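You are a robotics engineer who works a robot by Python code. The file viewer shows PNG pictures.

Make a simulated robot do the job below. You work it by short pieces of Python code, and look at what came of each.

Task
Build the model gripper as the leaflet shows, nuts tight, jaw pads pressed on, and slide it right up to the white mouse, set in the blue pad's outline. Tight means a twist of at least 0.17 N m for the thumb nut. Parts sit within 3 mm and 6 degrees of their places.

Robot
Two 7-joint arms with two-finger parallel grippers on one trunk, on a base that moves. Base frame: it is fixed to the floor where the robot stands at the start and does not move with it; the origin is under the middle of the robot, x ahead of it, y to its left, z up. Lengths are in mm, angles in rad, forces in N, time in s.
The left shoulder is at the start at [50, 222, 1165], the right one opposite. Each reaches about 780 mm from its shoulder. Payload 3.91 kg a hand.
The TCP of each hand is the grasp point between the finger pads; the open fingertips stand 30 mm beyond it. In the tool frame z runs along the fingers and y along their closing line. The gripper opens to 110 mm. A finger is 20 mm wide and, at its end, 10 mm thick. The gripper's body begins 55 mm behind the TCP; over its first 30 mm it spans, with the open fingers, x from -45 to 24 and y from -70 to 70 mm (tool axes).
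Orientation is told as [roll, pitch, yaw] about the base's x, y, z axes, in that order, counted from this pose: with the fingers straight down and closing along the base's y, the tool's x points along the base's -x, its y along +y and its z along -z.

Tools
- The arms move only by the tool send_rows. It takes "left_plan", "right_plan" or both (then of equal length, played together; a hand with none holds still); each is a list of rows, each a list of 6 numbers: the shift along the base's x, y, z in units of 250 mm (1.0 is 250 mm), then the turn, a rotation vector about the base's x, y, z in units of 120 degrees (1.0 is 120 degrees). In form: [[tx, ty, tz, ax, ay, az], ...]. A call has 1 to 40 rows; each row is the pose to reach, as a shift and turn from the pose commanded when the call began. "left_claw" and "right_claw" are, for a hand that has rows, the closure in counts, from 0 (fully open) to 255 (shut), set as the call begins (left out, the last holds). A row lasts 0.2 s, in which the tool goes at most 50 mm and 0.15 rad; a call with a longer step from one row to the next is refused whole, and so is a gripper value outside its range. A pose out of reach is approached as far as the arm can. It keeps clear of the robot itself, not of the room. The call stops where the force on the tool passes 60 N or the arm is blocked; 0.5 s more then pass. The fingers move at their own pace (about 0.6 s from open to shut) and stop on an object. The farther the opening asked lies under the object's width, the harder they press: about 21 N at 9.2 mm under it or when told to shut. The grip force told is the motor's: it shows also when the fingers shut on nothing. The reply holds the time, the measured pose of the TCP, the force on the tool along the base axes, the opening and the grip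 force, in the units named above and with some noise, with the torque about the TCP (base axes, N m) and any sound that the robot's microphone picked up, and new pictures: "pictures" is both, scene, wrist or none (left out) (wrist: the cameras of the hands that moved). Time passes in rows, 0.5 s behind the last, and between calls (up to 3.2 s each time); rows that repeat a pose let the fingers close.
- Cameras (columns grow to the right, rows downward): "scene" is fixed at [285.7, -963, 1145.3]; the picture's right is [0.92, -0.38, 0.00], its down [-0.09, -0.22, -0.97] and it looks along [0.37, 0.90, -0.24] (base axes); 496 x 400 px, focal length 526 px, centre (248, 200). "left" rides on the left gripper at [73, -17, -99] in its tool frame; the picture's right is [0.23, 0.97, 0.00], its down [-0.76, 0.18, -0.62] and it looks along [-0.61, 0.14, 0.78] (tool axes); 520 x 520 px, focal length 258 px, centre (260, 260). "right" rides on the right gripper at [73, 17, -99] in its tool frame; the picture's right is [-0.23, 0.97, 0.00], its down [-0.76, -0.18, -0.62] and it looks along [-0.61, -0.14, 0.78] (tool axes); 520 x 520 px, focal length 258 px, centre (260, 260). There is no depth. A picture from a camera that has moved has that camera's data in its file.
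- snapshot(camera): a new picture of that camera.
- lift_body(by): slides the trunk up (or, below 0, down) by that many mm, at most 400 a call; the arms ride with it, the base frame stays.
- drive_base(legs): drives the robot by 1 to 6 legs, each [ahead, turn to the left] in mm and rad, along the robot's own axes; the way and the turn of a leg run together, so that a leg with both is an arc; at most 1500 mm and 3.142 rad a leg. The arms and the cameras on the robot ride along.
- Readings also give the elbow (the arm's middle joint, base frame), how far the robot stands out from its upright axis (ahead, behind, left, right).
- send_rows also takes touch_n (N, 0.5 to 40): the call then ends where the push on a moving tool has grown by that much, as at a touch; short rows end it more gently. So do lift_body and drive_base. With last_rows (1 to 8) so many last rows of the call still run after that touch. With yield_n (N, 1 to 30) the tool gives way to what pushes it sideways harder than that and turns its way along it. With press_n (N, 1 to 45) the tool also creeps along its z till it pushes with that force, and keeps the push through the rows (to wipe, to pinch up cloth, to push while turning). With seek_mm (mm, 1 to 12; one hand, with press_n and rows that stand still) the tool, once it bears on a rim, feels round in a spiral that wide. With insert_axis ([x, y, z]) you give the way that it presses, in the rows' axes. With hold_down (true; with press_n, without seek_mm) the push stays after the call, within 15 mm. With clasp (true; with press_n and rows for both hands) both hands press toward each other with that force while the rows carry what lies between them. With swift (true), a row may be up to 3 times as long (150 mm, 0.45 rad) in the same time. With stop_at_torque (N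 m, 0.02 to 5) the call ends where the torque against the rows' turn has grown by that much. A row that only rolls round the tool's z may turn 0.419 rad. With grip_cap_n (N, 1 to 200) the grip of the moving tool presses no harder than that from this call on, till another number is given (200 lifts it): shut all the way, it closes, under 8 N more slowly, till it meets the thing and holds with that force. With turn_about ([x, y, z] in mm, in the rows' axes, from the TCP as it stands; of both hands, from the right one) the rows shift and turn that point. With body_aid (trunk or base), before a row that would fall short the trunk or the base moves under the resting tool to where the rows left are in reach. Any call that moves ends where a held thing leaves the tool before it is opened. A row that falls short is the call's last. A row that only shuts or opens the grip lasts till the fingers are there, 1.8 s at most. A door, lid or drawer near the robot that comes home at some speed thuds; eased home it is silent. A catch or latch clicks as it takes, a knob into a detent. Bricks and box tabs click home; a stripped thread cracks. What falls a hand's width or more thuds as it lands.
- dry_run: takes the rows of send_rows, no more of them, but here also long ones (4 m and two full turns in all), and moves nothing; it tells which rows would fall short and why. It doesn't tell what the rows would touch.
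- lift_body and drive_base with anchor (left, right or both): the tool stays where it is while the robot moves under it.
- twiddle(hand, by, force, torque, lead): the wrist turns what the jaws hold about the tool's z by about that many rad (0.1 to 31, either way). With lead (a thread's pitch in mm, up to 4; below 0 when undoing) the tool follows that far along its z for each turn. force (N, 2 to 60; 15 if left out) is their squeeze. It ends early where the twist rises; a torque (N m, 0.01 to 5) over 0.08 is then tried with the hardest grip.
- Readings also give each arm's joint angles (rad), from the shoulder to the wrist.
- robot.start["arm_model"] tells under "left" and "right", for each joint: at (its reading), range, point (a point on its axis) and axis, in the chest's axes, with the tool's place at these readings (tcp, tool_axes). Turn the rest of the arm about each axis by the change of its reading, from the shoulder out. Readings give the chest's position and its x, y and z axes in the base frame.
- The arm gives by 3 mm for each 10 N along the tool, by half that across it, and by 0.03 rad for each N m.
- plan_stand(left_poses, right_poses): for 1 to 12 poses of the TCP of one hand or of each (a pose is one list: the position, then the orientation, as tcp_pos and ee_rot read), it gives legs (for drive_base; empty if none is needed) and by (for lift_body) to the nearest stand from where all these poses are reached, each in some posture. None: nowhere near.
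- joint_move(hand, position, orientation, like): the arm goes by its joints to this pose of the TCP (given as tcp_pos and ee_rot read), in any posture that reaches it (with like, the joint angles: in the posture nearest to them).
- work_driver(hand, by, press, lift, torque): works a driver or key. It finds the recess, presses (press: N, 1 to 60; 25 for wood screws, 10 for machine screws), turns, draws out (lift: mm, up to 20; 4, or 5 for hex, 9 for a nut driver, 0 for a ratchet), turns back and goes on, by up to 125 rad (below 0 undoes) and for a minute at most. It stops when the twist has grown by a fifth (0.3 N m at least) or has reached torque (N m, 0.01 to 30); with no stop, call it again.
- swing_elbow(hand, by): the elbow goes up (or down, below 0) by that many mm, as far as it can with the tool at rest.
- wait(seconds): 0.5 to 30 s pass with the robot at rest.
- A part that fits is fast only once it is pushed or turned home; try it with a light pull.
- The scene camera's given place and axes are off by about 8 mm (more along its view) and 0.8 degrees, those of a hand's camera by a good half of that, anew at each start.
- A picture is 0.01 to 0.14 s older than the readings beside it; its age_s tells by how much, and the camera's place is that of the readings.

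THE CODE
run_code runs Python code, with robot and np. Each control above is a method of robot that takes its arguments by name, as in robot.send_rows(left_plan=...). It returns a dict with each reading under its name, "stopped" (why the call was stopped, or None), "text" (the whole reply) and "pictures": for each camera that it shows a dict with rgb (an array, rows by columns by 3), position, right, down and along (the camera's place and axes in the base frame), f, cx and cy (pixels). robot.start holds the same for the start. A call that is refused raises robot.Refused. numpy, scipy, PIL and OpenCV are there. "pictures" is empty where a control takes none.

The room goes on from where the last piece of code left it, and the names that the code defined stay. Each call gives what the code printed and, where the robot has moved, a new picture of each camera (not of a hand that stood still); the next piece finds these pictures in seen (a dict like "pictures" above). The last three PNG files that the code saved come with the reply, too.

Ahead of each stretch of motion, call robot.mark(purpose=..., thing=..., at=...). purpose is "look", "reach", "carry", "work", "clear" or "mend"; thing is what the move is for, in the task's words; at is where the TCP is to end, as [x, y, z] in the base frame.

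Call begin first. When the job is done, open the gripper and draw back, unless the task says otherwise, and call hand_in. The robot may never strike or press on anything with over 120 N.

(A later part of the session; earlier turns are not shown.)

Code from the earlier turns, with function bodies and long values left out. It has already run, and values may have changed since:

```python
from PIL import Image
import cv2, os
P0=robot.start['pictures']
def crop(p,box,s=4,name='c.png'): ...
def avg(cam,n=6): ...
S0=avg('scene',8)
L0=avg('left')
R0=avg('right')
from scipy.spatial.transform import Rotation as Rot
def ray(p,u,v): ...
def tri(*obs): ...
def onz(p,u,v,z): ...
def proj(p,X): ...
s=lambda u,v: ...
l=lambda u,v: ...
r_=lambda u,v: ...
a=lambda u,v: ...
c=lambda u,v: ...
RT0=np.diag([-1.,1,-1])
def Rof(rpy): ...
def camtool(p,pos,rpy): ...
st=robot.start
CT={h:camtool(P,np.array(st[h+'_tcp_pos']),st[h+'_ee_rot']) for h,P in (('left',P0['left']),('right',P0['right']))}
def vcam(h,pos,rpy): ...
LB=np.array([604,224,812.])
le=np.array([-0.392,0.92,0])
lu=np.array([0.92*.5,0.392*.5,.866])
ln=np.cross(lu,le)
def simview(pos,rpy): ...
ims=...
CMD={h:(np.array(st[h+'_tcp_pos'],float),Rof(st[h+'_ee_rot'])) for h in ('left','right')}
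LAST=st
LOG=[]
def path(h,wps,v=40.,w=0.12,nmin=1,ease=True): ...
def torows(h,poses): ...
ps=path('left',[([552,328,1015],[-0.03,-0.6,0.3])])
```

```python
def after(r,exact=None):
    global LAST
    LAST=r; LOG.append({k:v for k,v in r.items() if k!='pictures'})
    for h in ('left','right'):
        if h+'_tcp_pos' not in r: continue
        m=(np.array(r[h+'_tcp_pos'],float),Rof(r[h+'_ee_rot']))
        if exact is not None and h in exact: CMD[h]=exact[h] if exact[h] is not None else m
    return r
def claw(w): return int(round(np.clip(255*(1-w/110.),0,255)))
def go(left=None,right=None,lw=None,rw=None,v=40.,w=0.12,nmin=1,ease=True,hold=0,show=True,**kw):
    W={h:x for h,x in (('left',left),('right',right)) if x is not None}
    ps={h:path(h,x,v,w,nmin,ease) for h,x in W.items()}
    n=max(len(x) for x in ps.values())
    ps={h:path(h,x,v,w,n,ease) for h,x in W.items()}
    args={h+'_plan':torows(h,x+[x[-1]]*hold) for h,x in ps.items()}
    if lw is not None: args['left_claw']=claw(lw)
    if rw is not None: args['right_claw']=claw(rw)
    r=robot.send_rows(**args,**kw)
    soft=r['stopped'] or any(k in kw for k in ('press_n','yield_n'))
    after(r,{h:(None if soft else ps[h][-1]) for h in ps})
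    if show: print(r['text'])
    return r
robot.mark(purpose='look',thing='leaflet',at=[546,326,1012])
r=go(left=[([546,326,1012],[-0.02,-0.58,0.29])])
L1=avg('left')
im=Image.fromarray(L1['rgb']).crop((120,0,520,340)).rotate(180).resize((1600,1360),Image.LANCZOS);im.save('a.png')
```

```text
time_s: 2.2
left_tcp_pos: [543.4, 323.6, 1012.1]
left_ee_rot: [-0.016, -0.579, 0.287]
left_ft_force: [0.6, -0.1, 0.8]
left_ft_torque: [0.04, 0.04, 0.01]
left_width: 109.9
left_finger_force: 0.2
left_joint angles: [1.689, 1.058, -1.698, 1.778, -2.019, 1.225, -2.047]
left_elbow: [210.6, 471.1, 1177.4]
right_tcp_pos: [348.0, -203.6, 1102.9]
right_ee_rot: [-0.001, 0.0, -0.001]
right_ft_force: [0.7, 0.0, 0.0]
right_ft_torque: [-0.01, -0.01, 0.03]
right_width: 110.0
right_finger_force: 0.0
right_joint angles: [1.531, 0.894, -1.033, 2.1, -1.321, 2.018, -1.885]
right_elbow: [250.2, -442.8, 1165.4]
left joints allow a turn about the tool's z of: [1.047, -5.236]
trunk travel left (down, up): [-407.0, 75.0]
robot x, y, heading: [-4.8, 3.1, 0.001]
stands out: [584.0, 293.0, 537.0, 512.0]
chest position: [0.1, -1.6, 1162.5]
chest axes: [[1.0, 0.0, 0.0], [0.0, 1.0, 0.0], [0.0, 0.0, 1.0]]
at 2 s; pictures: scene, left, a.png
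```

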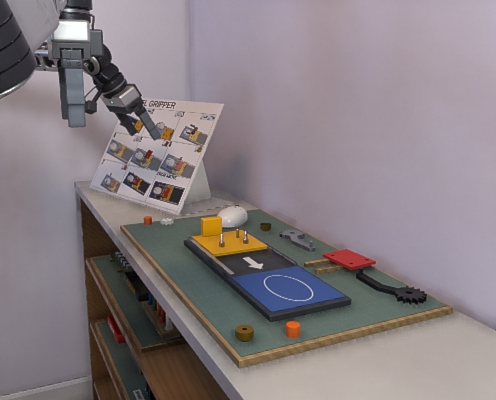

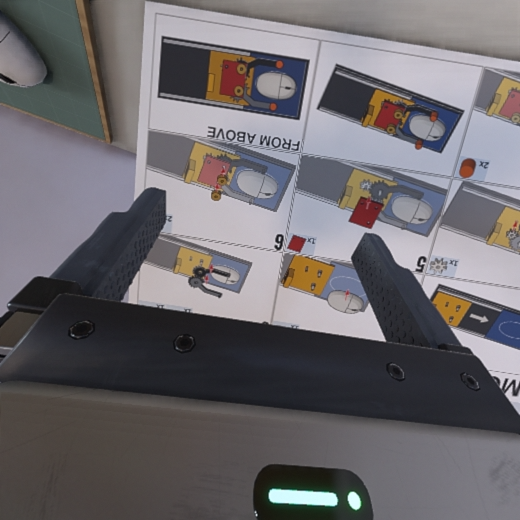

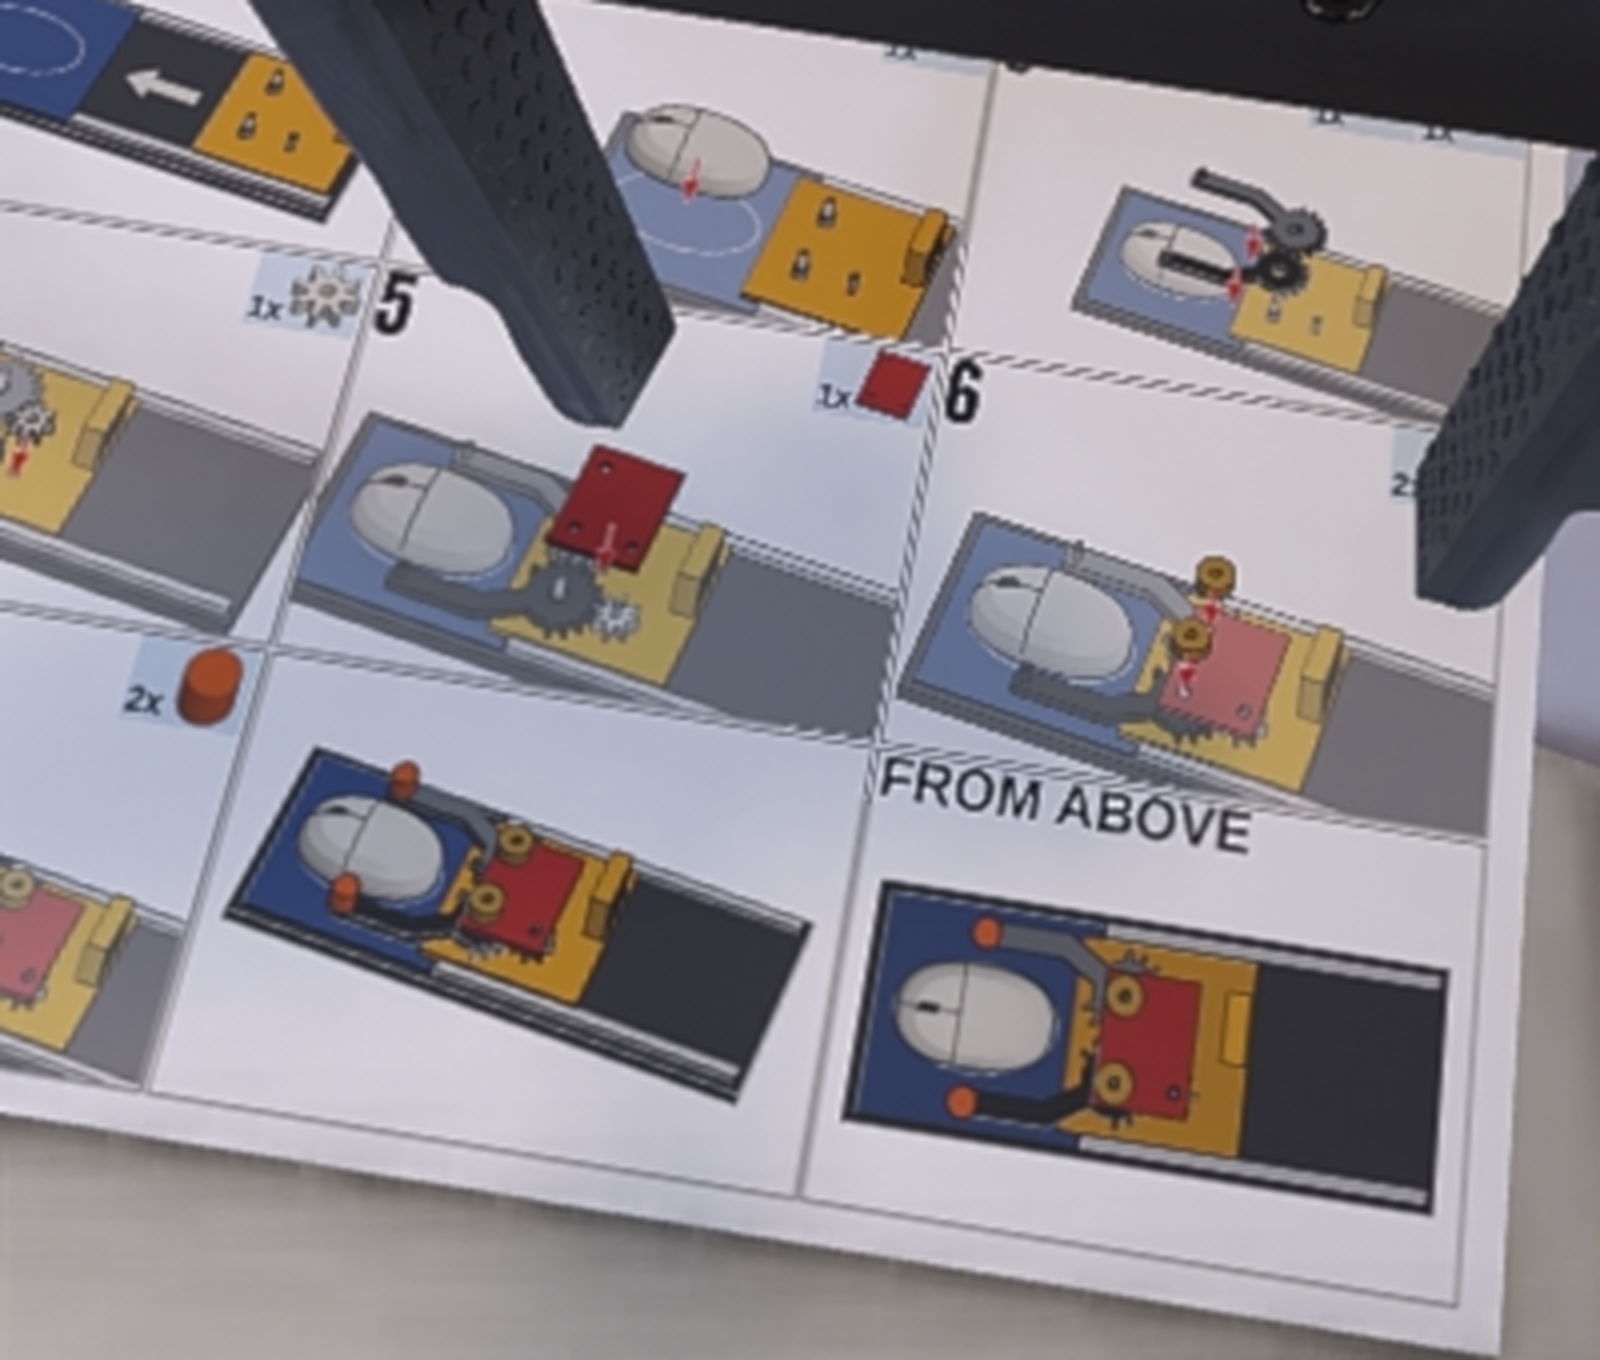

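```python
def rot2px(u,v): return (520-u/4,340-v/4)
src=np.float32([rot2px(882,880),rot2px(1449,969),rot2px(1433,1217),rot2px(842,1118)])-0.5
# leaflet plane metric
def onplane(p,u,v,P,n):
    o,d=ray(p,u,v);return o+d*((P-o)@n)/(d@n)
Q=[onplane(L1,u,v,LB,ln) for u,v in src]
print([np.linalg.norm(Q[i]-Q[(i+1)%4]) for i in range(4)])
for n,(u,v,z) in dict(a=(645,503,830),b=(963,432,830),c=(297,203,830)).items(): print(n,onz(*s(u,v),z))
asp=(np.linalg.norm(Q[1]-Q[2])+np.linalg.norm(Q[3]-Q[0]))/(np.linalg.norm(Q[0]-Q[1])+np.linalg.norm(Q[2]-Q[3]))
W=1600;H=int(W*asp);print(asp)
M=cv2.getPerspectiveTransform(src,np.float32([[0,0],[W,0],[W,H],[0,H]])+20)
top=cv2.warpPerspective(L1['rgb'],M,(W+40,H+40),flags=cv2.INTER_LANCZOS4)
top=(255*(top/255.)**0.65).astype(np.uint8)
Image.fromarray(top).save('a.png')
Image.fromarray(L1['rgb']).crop((150,235,270,315)).rotate(180).resize((1320,880),Image.LANCZOS).save('b.png')
Image.fromarray(L1['rgb']).crop((330,160,450,240)).rotate(180).resize((1320,880),Image.LANCZOS).save('c.png')
```

```text
[np.float64(119.66604057954854), np.float64(45.41208728789171), np.float64(119.89747027849238), np.float64(44.78096147573856)]
a [ 560.756 -382.242  830.   ]
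b [ 689.705 -374.917  830.   ]
c [541.735 -29.691 830.   ]
0.37648909235211664
at 2 s; pictures: a.png, b.png, c.png
```

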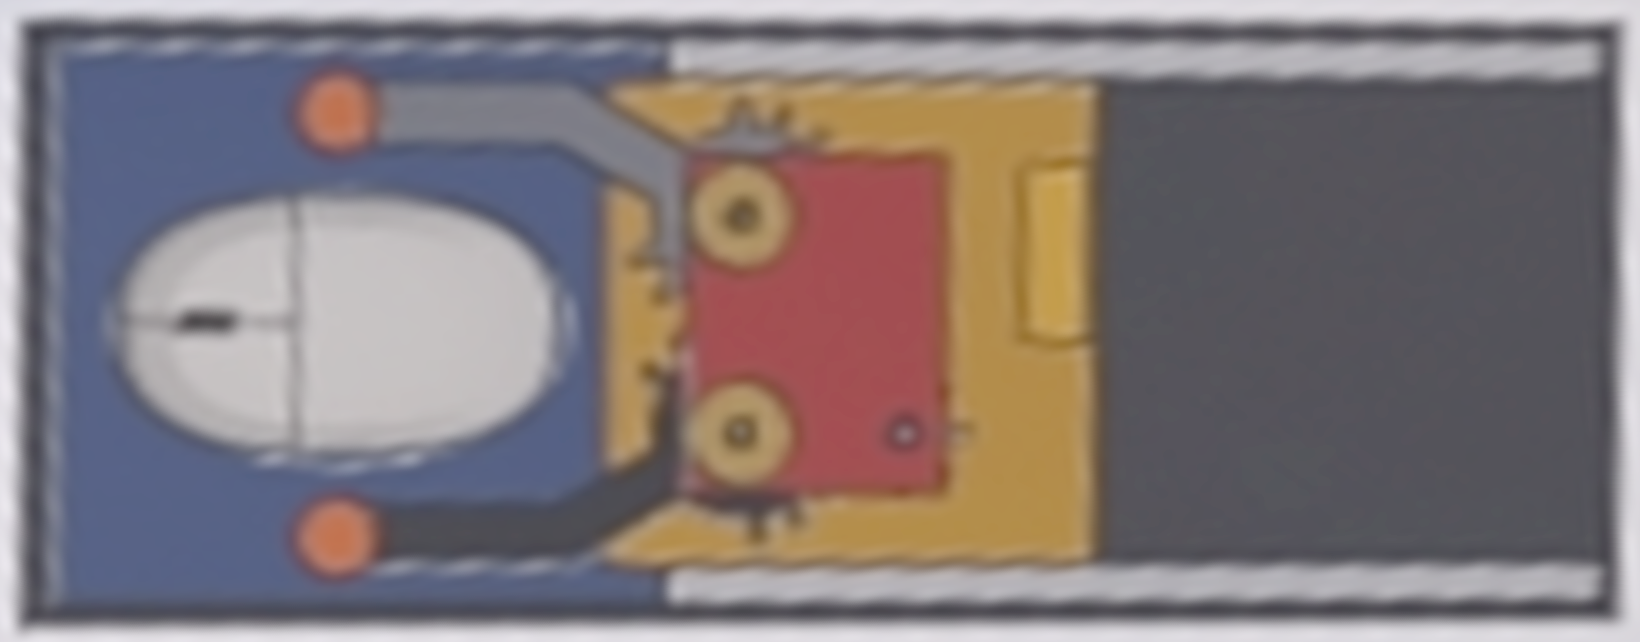

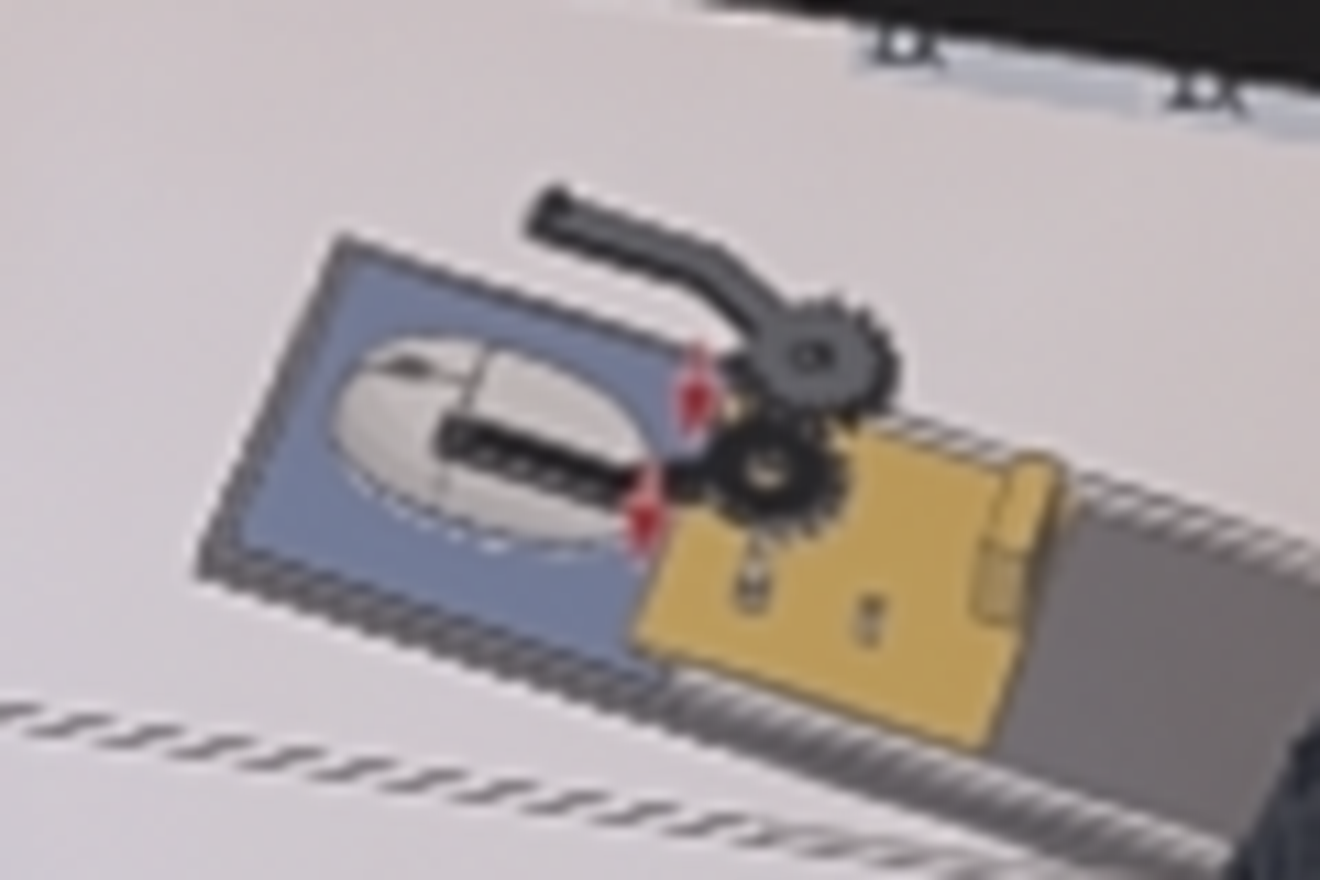

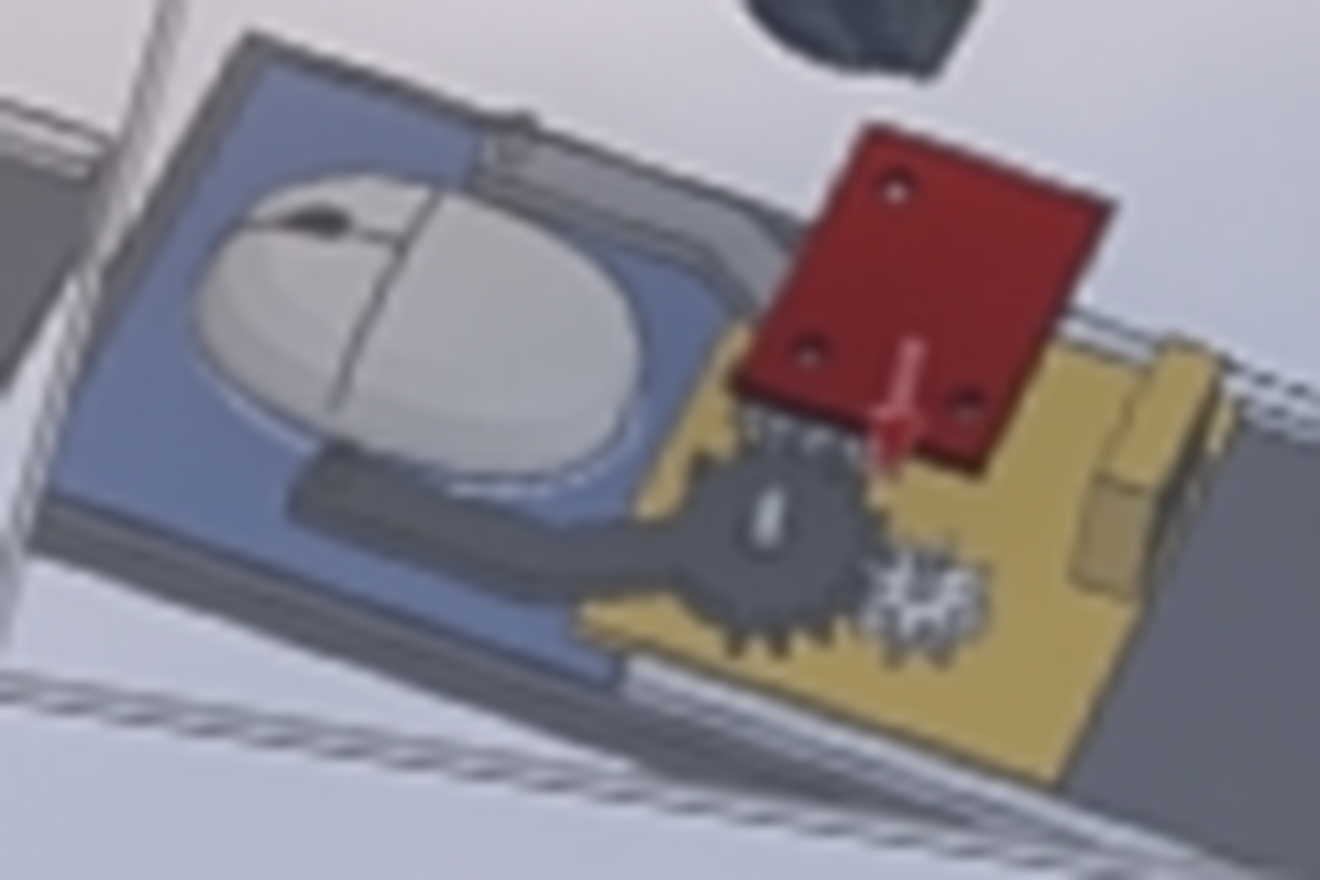

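```python
print('L1 tcp from cam',L1['position']-Rof(LAST['left_ee_rot'])@np.array([73,-17,-99]))
tail=onz(*l(862,535),830);nose=onz(*l(990,690),830);print(tail,nose,np.arctan2(*(nose-tail)[1::-1]))
wp=[([440,185,1060],[0,0,3.3])]
ps=path('left',wp,w=0.145);print(len(ps))
t=robot.dry_run(left_plan=torows('left',ps))['text'];print(t)
if t.startswith('every'):
    robot.mark(purpose='reach',thing='white mouse',at=[440,185,1060])
    r=go(left=wp,w=0.145)
    L2=avg('left')
    crop(L2,(0,0,520,360),3,'a.png')
```

```text
L1 tcp from cam [ 542.531  325.355 1010.264]
[654.228  61.198 830.   ] [732.939 129.718 830.   ] 0.7162883508661448
22
every row is in reach
time_s: 7.1
left_tcp_pos: [437.5, 184.3, 1060.0]
left_ee_rot: [0.001, 0.004, -2.985]
left_ft_force: [0.3, 0.5, 0.8]
left_ft_torque: [-0.03, 0.01, -0.02]
left_width: 109.9
left_finger_force: 0.0
left_joint angles: [1.763, 0.78, -1.541, 1.784, -1.401, 1.7, 1.175]
left_elbow: [269.8, 419.7, 1207.9]
right_tcp_pos: [347.9, -203.3, 1102.7]
right_ee_rot: [-0.001, 0.0, -0.001]
right_ft_force: [0.8, 0.2, 0.0]
right_ft_torque: [-0.06, -0.01, -0.01]
right_width: 110.0
right_finger_force: 0.0
right_joint angles: [1.524, 0.895, -1.035, 2.105, -1.328, 2.011, -1.887]
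right_elbow: [251.3, -445.3, 1166.4]
left joints allow a turn about the tool's z of: [4.189, -1.745]
trunk travel left (down, up): [-407.0, 75.0]
robot x, y, heading: [-4.8, 3.1, 0.001]
stands out: [535.0, 293.0, 479.0, 513.0]
chest position: [-0.2, 0.2, 1166.3]
chest axes: [[1.0, 0.0, 0.0001], [0.0, 1.0, -0.0001], [-0.0001, 0.0001, 1.0]]
at 7 s; pictures: scene, left, a.png
```

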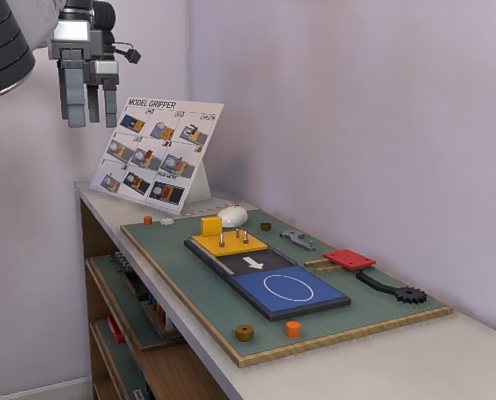

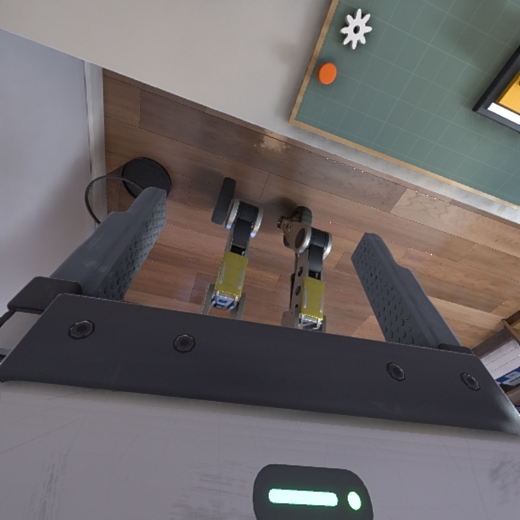

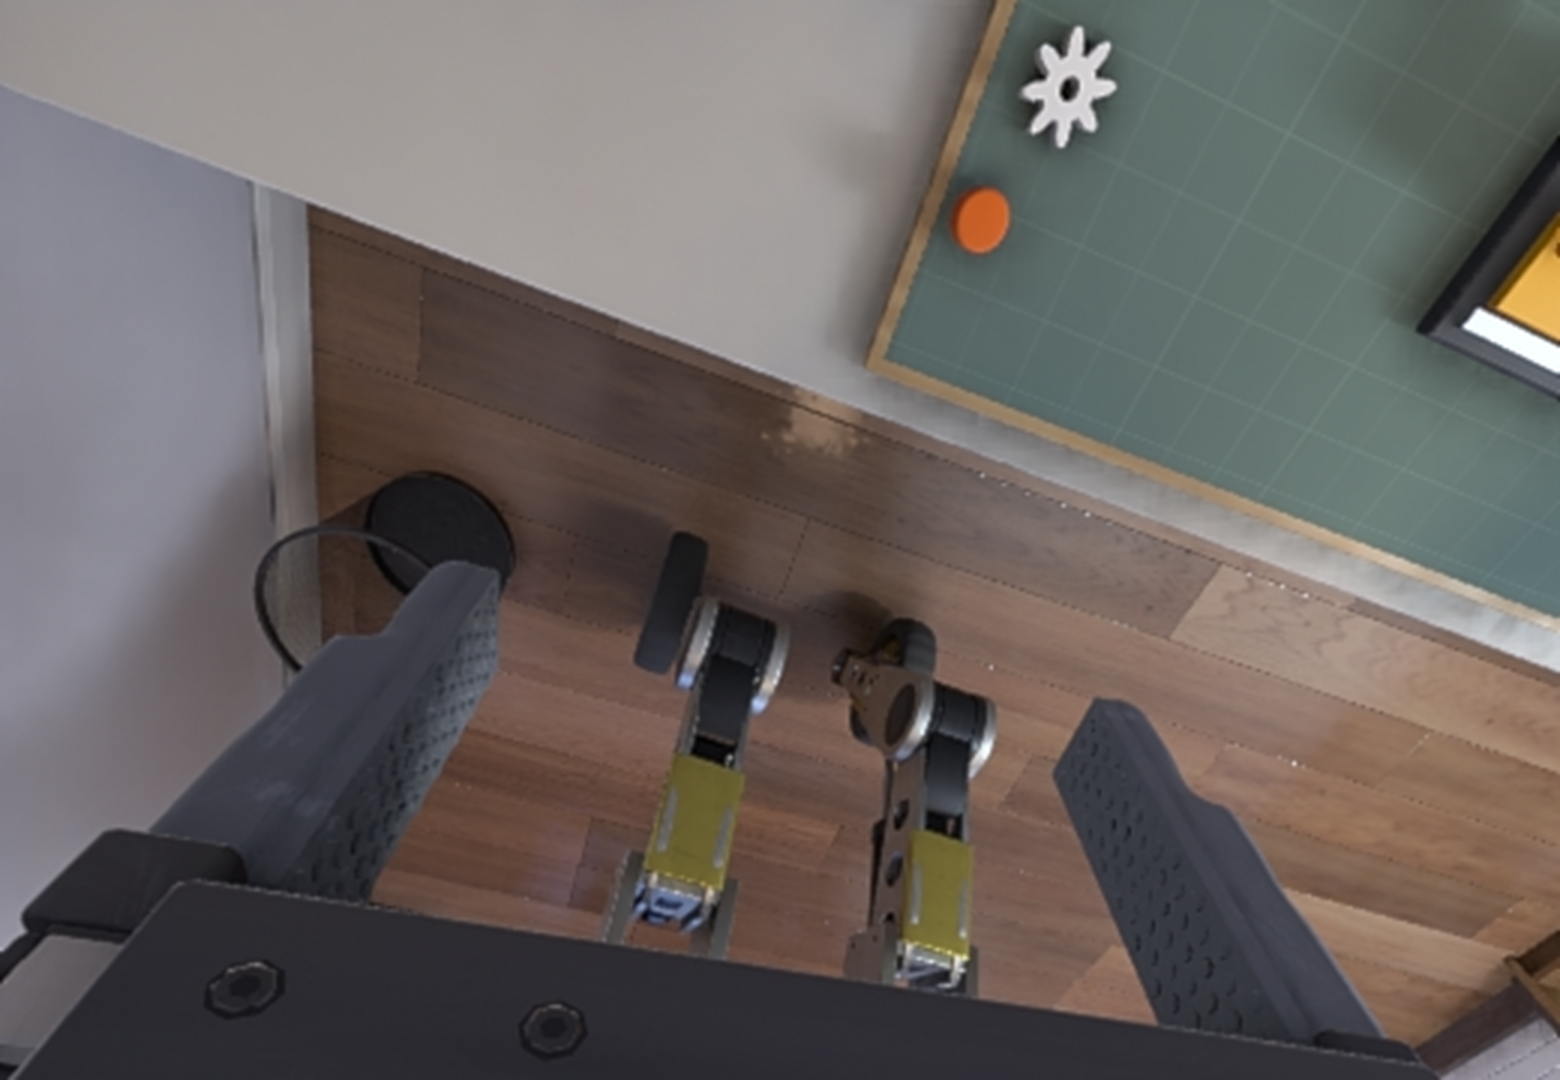

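```python
l2=lambda u,v:(L2,u/3,v/3)
for z in (100,250,300,350,400,450,500):
    print(z,'knees',onz(*l2(735,655),z),onz(*l2(945,722),z),'front',onz(*l2(745,608),z))
print('wheels',onz(*l2(670,600),100),onz(*l2(895,680),100),onz(*l2(690,533),100))
print('edge',onz(*l2(0,87),808),onz(*l2(870,413),808),onz(*l2(1560,675),808))
print('bin',onz(*l2(440,540),0))
print('pad',tri(l(1184,280),l2(982,220)),'pinion',tri(l(1122,368),l2(1069,88)),'corner',tri(l(1278,98),l2(868,370)))
print('floor under cabinet in R0',onz(R0,165,152,0), onz(R0,113,207,400))
for x in LOG: print(x['chest position'],x['robot x, y, heading'])
print(L2['position']-Rof(LAST['left_ee_rot'])@np.array([73,-17,-99]))
```

```text
100 knees [-67.482  50.423 100.   ] [ -55.092 -313.632  100.   ] front [ 12.246  63.806 100.   ]
250 knees [ 13.804  73.579 250.   ] [  24.439 -238.911  250.   ] front [ 82.239  85.065 250.   ]
300 knees [ 40.9    81.297 300.   ] [  50.95  -214.004  300.   ] front [105.57   92.152 300.   ]
350 knees [ 67.995  89.016 350.   ] [  77.46  -189.097  350.   ] front [128.901  99.239 350.   ]
400 knees [ 95.091  96.734 400.   ] [ 103.971 -164.19   400.   ] front [152.233 106.325 400.   ]
450 knees [122.186 104.453 450.   ] [ 130.481 -139.283  450.   ] front [175.564 113.412 450.   ]
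500 knees [149.282 112.171 500.   ] [ 156.992 -114.375  500.   ] front [198.895 120.499 500.   ]
wheels [-17.241 170.675 100.   ] [ -14.521 -199.969  100.   ] [ 89.666 174.591 100.   ]
edge [426.937 464.005 808.   ] [445.746 146.692 808.   ] [ 467.455 -245.762  808.   ]
bin [-103.836  521.933    0.   ]
pad (array([516.307, 147.75 , 842.985]), array([3.621, 3.621])) pinion (array([555.689, 138.797, 836.625]), array([3.454, 3.454])) corner (array([459.629, 160.489, 827.843]), array([3.922, 3.922]))
floor under cabinet in R0 [ 513.274 -676.708    0.   ] [ 560.152 -767.73   400.   ]
[0.1, -1.6, 1162.5] [-4.8, 3.1, 0.001]
[-0.2, 0.2, 1166.3] [-4.8, 3.1, 0.001]
[ 437.352  185.687 1059.726]
at 7 s; pictures: none, as the robot has not moved
```

```python
robot.mark(purpose='reach',thing='white mouse',at=[648,84,1060])
r=robot.drive_base(legs=[[0,-1.07],[268,1.126]]);print(r['text'])
after(r,{'left':None,'right':None})
L3=avg('left');R3=avg('right');S3=avg('scene')
crop(L3,(0,0,520,360),3,'a.png');crop(R3,(0,0,520,360),3,'b.png')
```

```text
time_s: 17.0
left_tcp_pos: [637.4, -3.5, 1060.1]
left_ee_rot: [0.002, 0.0, -3.12]
left_ft_force: [-0.5, 0.9, -0.4]
left_ft_torque: [-0.01, 0.0, 0.01]
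left_width: 109.9
left_finger_force: 0.1
left_joint angles: [1.761, 0.778, -1.541, 1.782, -1.403, 1.7, 1.173]
left_elbow: [505.3, 249.0, 1209.9]
right_tcp_pos: [495.2, -377.0, 1103.9]
right_ee_rot: [0.0, 0.0, -0.133]
right_ft_force: [-0.9, -0.2, 0.0]
right_ft_torque: [-0.03, -0.01, 0.02]
right_width: 110.0
right_finger_force: 0.1
right_joint angles: [1.522, 0.895, -1.035, 2.105, -1.328, 2.011, -1.885]
right_elbow: [367.1, -601.6, 1167.0]
trunk travel left (down, up): [-407.0, 75.0]
robot x, y, heading: [181.2, -126.5, -0.136]
stands out: [536.0, 293.0, 479.0, 512.0]
chest position: [178.0, -127.5, 1165.8]
chest axes: [[0.991, -0.1336, 0.0], [0.1336, 0.991, 0.0], [0.0, 0.0, 1.0]]
stops so far: 1
stopped in leg 2: the robot was blocked (the scanner: something stands in the base's way); the commanded pose is now the measured one
at 17 s; pictures: scene, right, left, a.png, b.png
```

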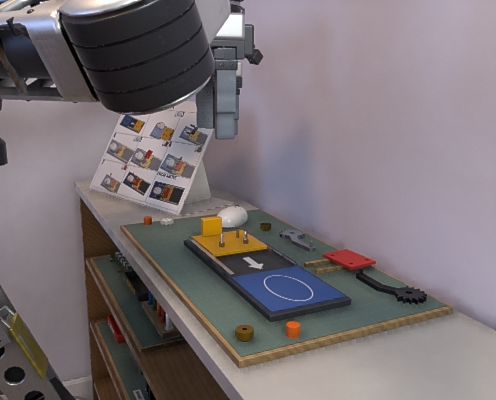

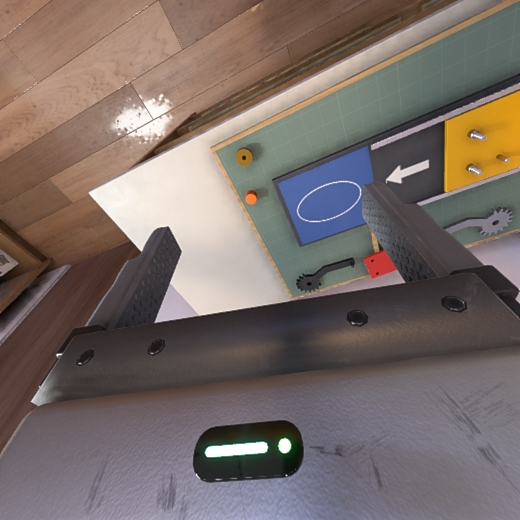

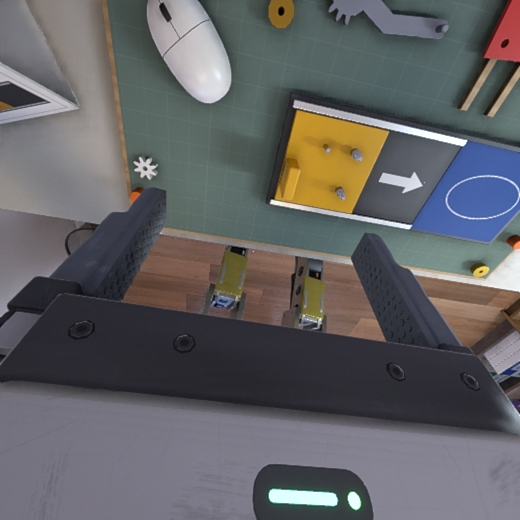

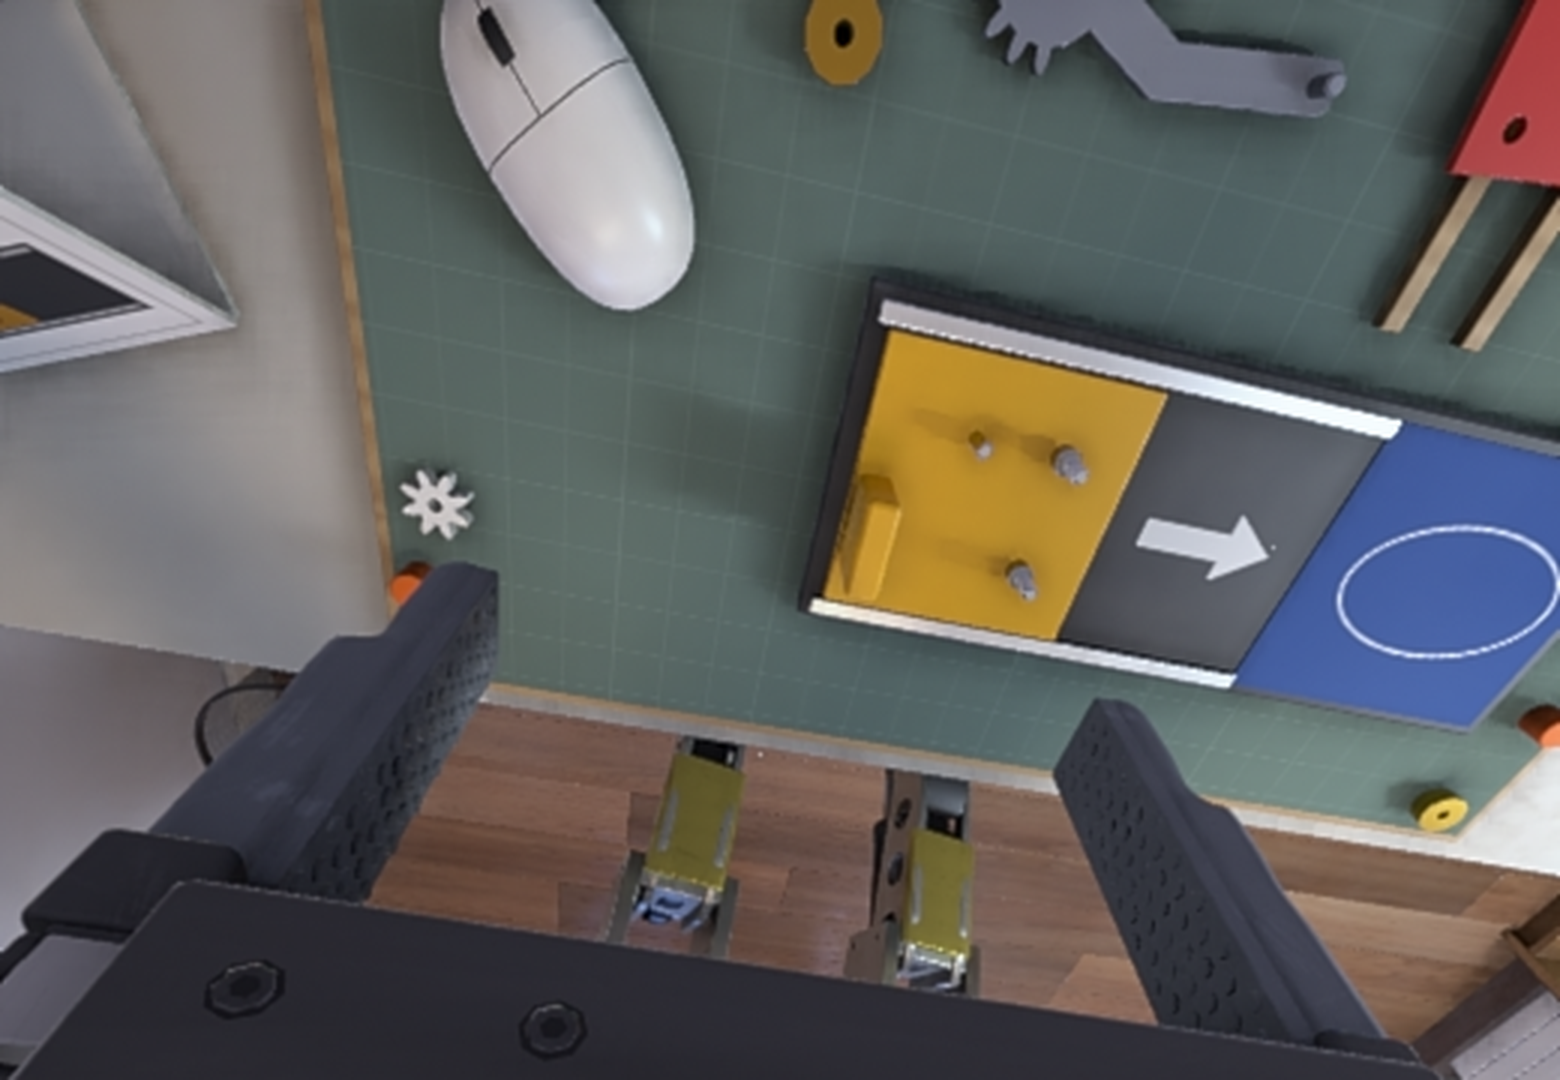

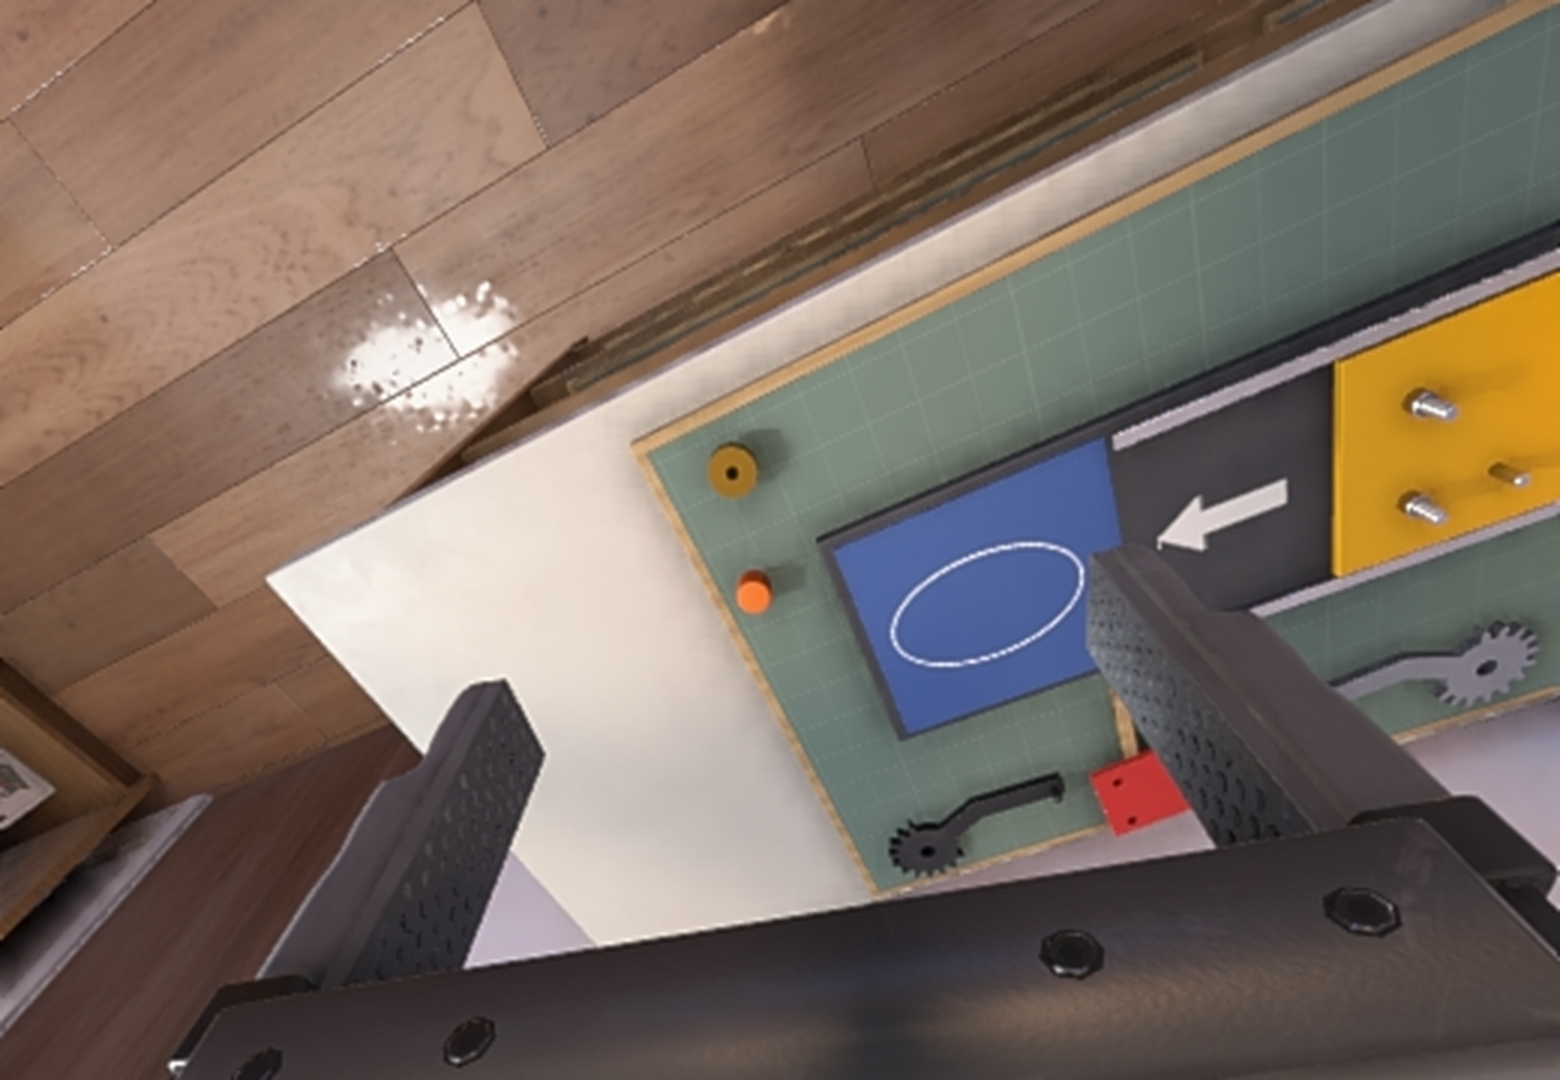

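```python
for h,P in (('left',L3),('right',R3)):
    for p in (P,seen[h],robot.snapshot(camera=h)['pictures'][h]):
        t,A=camtool(p,np.array(LAST[h+'_tcp_pos']),LAST[h+'_ee_rot']);print(h,p['position'],t,Rot.from_matrix(A@CT[h][1].T).as_rotvec()*1000)
for i in range(3):
    p=robot.snapshot(camera='left')['pictures']['left'];print(p['position'],p['along'].tolist(),p['age_s'])
from PIL import ImageDraw
def grid(p,box,s=8,name=None,step=10,pts=None,gamma=1.0,lines=None):
    rgb=p['rgb'] if isinstance(p,dict) else p
    if gamma!=1: rgb=(255*(rgb/255.)**gamma).astype(np.uint8)
    box=tuple(int(b) for b in box)
    im=Image.fromarray(rgb).crop(box);im=im.resize((im.width*s,im.height*s),Image.BICUBIC);d=ImageDraw.Draw(im)
    if step:
        for u in range((box[0]//step+1)*step,box[2],step):
            d.line([((u-box[0])*s,0),((u-box[0])*s,8)],fill=(255,255,0));d.text(((u-box[0])*s+2,8),str(u),fill=(255,255,0))
        for v in range((box[1]//step+1)*step,box[3],step):
            d.line([(0,(v-box[1])*s),(8,(v-box[1])*s)],fill=(255,255,0));d.text((10,(v-box[1])*s-4),str(v),fill=(255,255,0))
    if pts is not None:
        for u,v in np.reshape(pts,(-1,2)):
            x,y=(u-box[0])*s,(v-box[1])*s;d.line([(x-4,y),(x+4,y)],fill=(255,0,255));d.line([(x,y-4),(x,y+4)],fill=(255,0,255))
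    if lines is not None:
        cols=[(0,255,255),(255,0,255),(0,255,0),(255,60,60)]
        for i,L in enumerate(lines):
            col=cols[0]
            if isinstance(L,tuple): L,ci=L;col=cols[ci]
            d.line([((u-box[0])*s,(v-box[1])*s) for u,v in L],fill=col)
    if name: im.save(name)
    return im
def hcat(ims,name):
    W=sum(i.width for i in ims);H=max(i.height for i in ims);o=Image.new('RGB',(W,H));x=0
    for i in ims:o.paste(i,(x,0));x+=i.width
    o.save(name);return o
hcat([grid(L2,(90,175,180,305),8,gamma=.7),grid(L2,(340,220,440,350),8,gamma=.7)],'a.png')
hcat([grid(R3,(100,210,190,340),8,gamma=.7),grid(R0,(350,170,450,300),8,gamma=.7)],'b.png')
hcat([grid(S0,(40,0,150,145),7,gamma=.7),grid(S3,(180,0,280,145),7,gamma=.7)],'c.png')
```

```text
left [ 711.1   16.4 1159.4] [ 74.112 -18.105 -99.336] [ 1.366  0.286 -3.914]
left [ 711.1   16.4 1159.4] [ 74.112 -18.105 -99.336] [ 1.366  0.286 -3.914]
left [ 711.1   16.4 1159.4] [ 74.112 -18.105 -99.336] [ 1.366  0.286 -3.914]
right [ 425.2 -350.2 1201.9] [ 72.936  17.281 -98.   ] [-1.279  0.581  3.149]
right [ 425.2 -350.2 1201.9] [ 72.936  17.281 -98.   ] [-1.279  0.581  3.149]
right [ 425.2 -350.2 1201.9] [ 72.936  17.281 -98.   ] [-1.279  0.581  3.149]
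[ 711.1   16.4 1159.4] [-0.6024, -0.1581, -0.7824] 0.045
[ 711.1   16.4 1159.4] [-0.6024, -0.1581, -0.7824] 0.045
[ 711.1   16.4 1159.4] [-0.6024, -0.1581, -0.7824] 0.045
at 17 s; pictures: a.png, b.png, c.png
```

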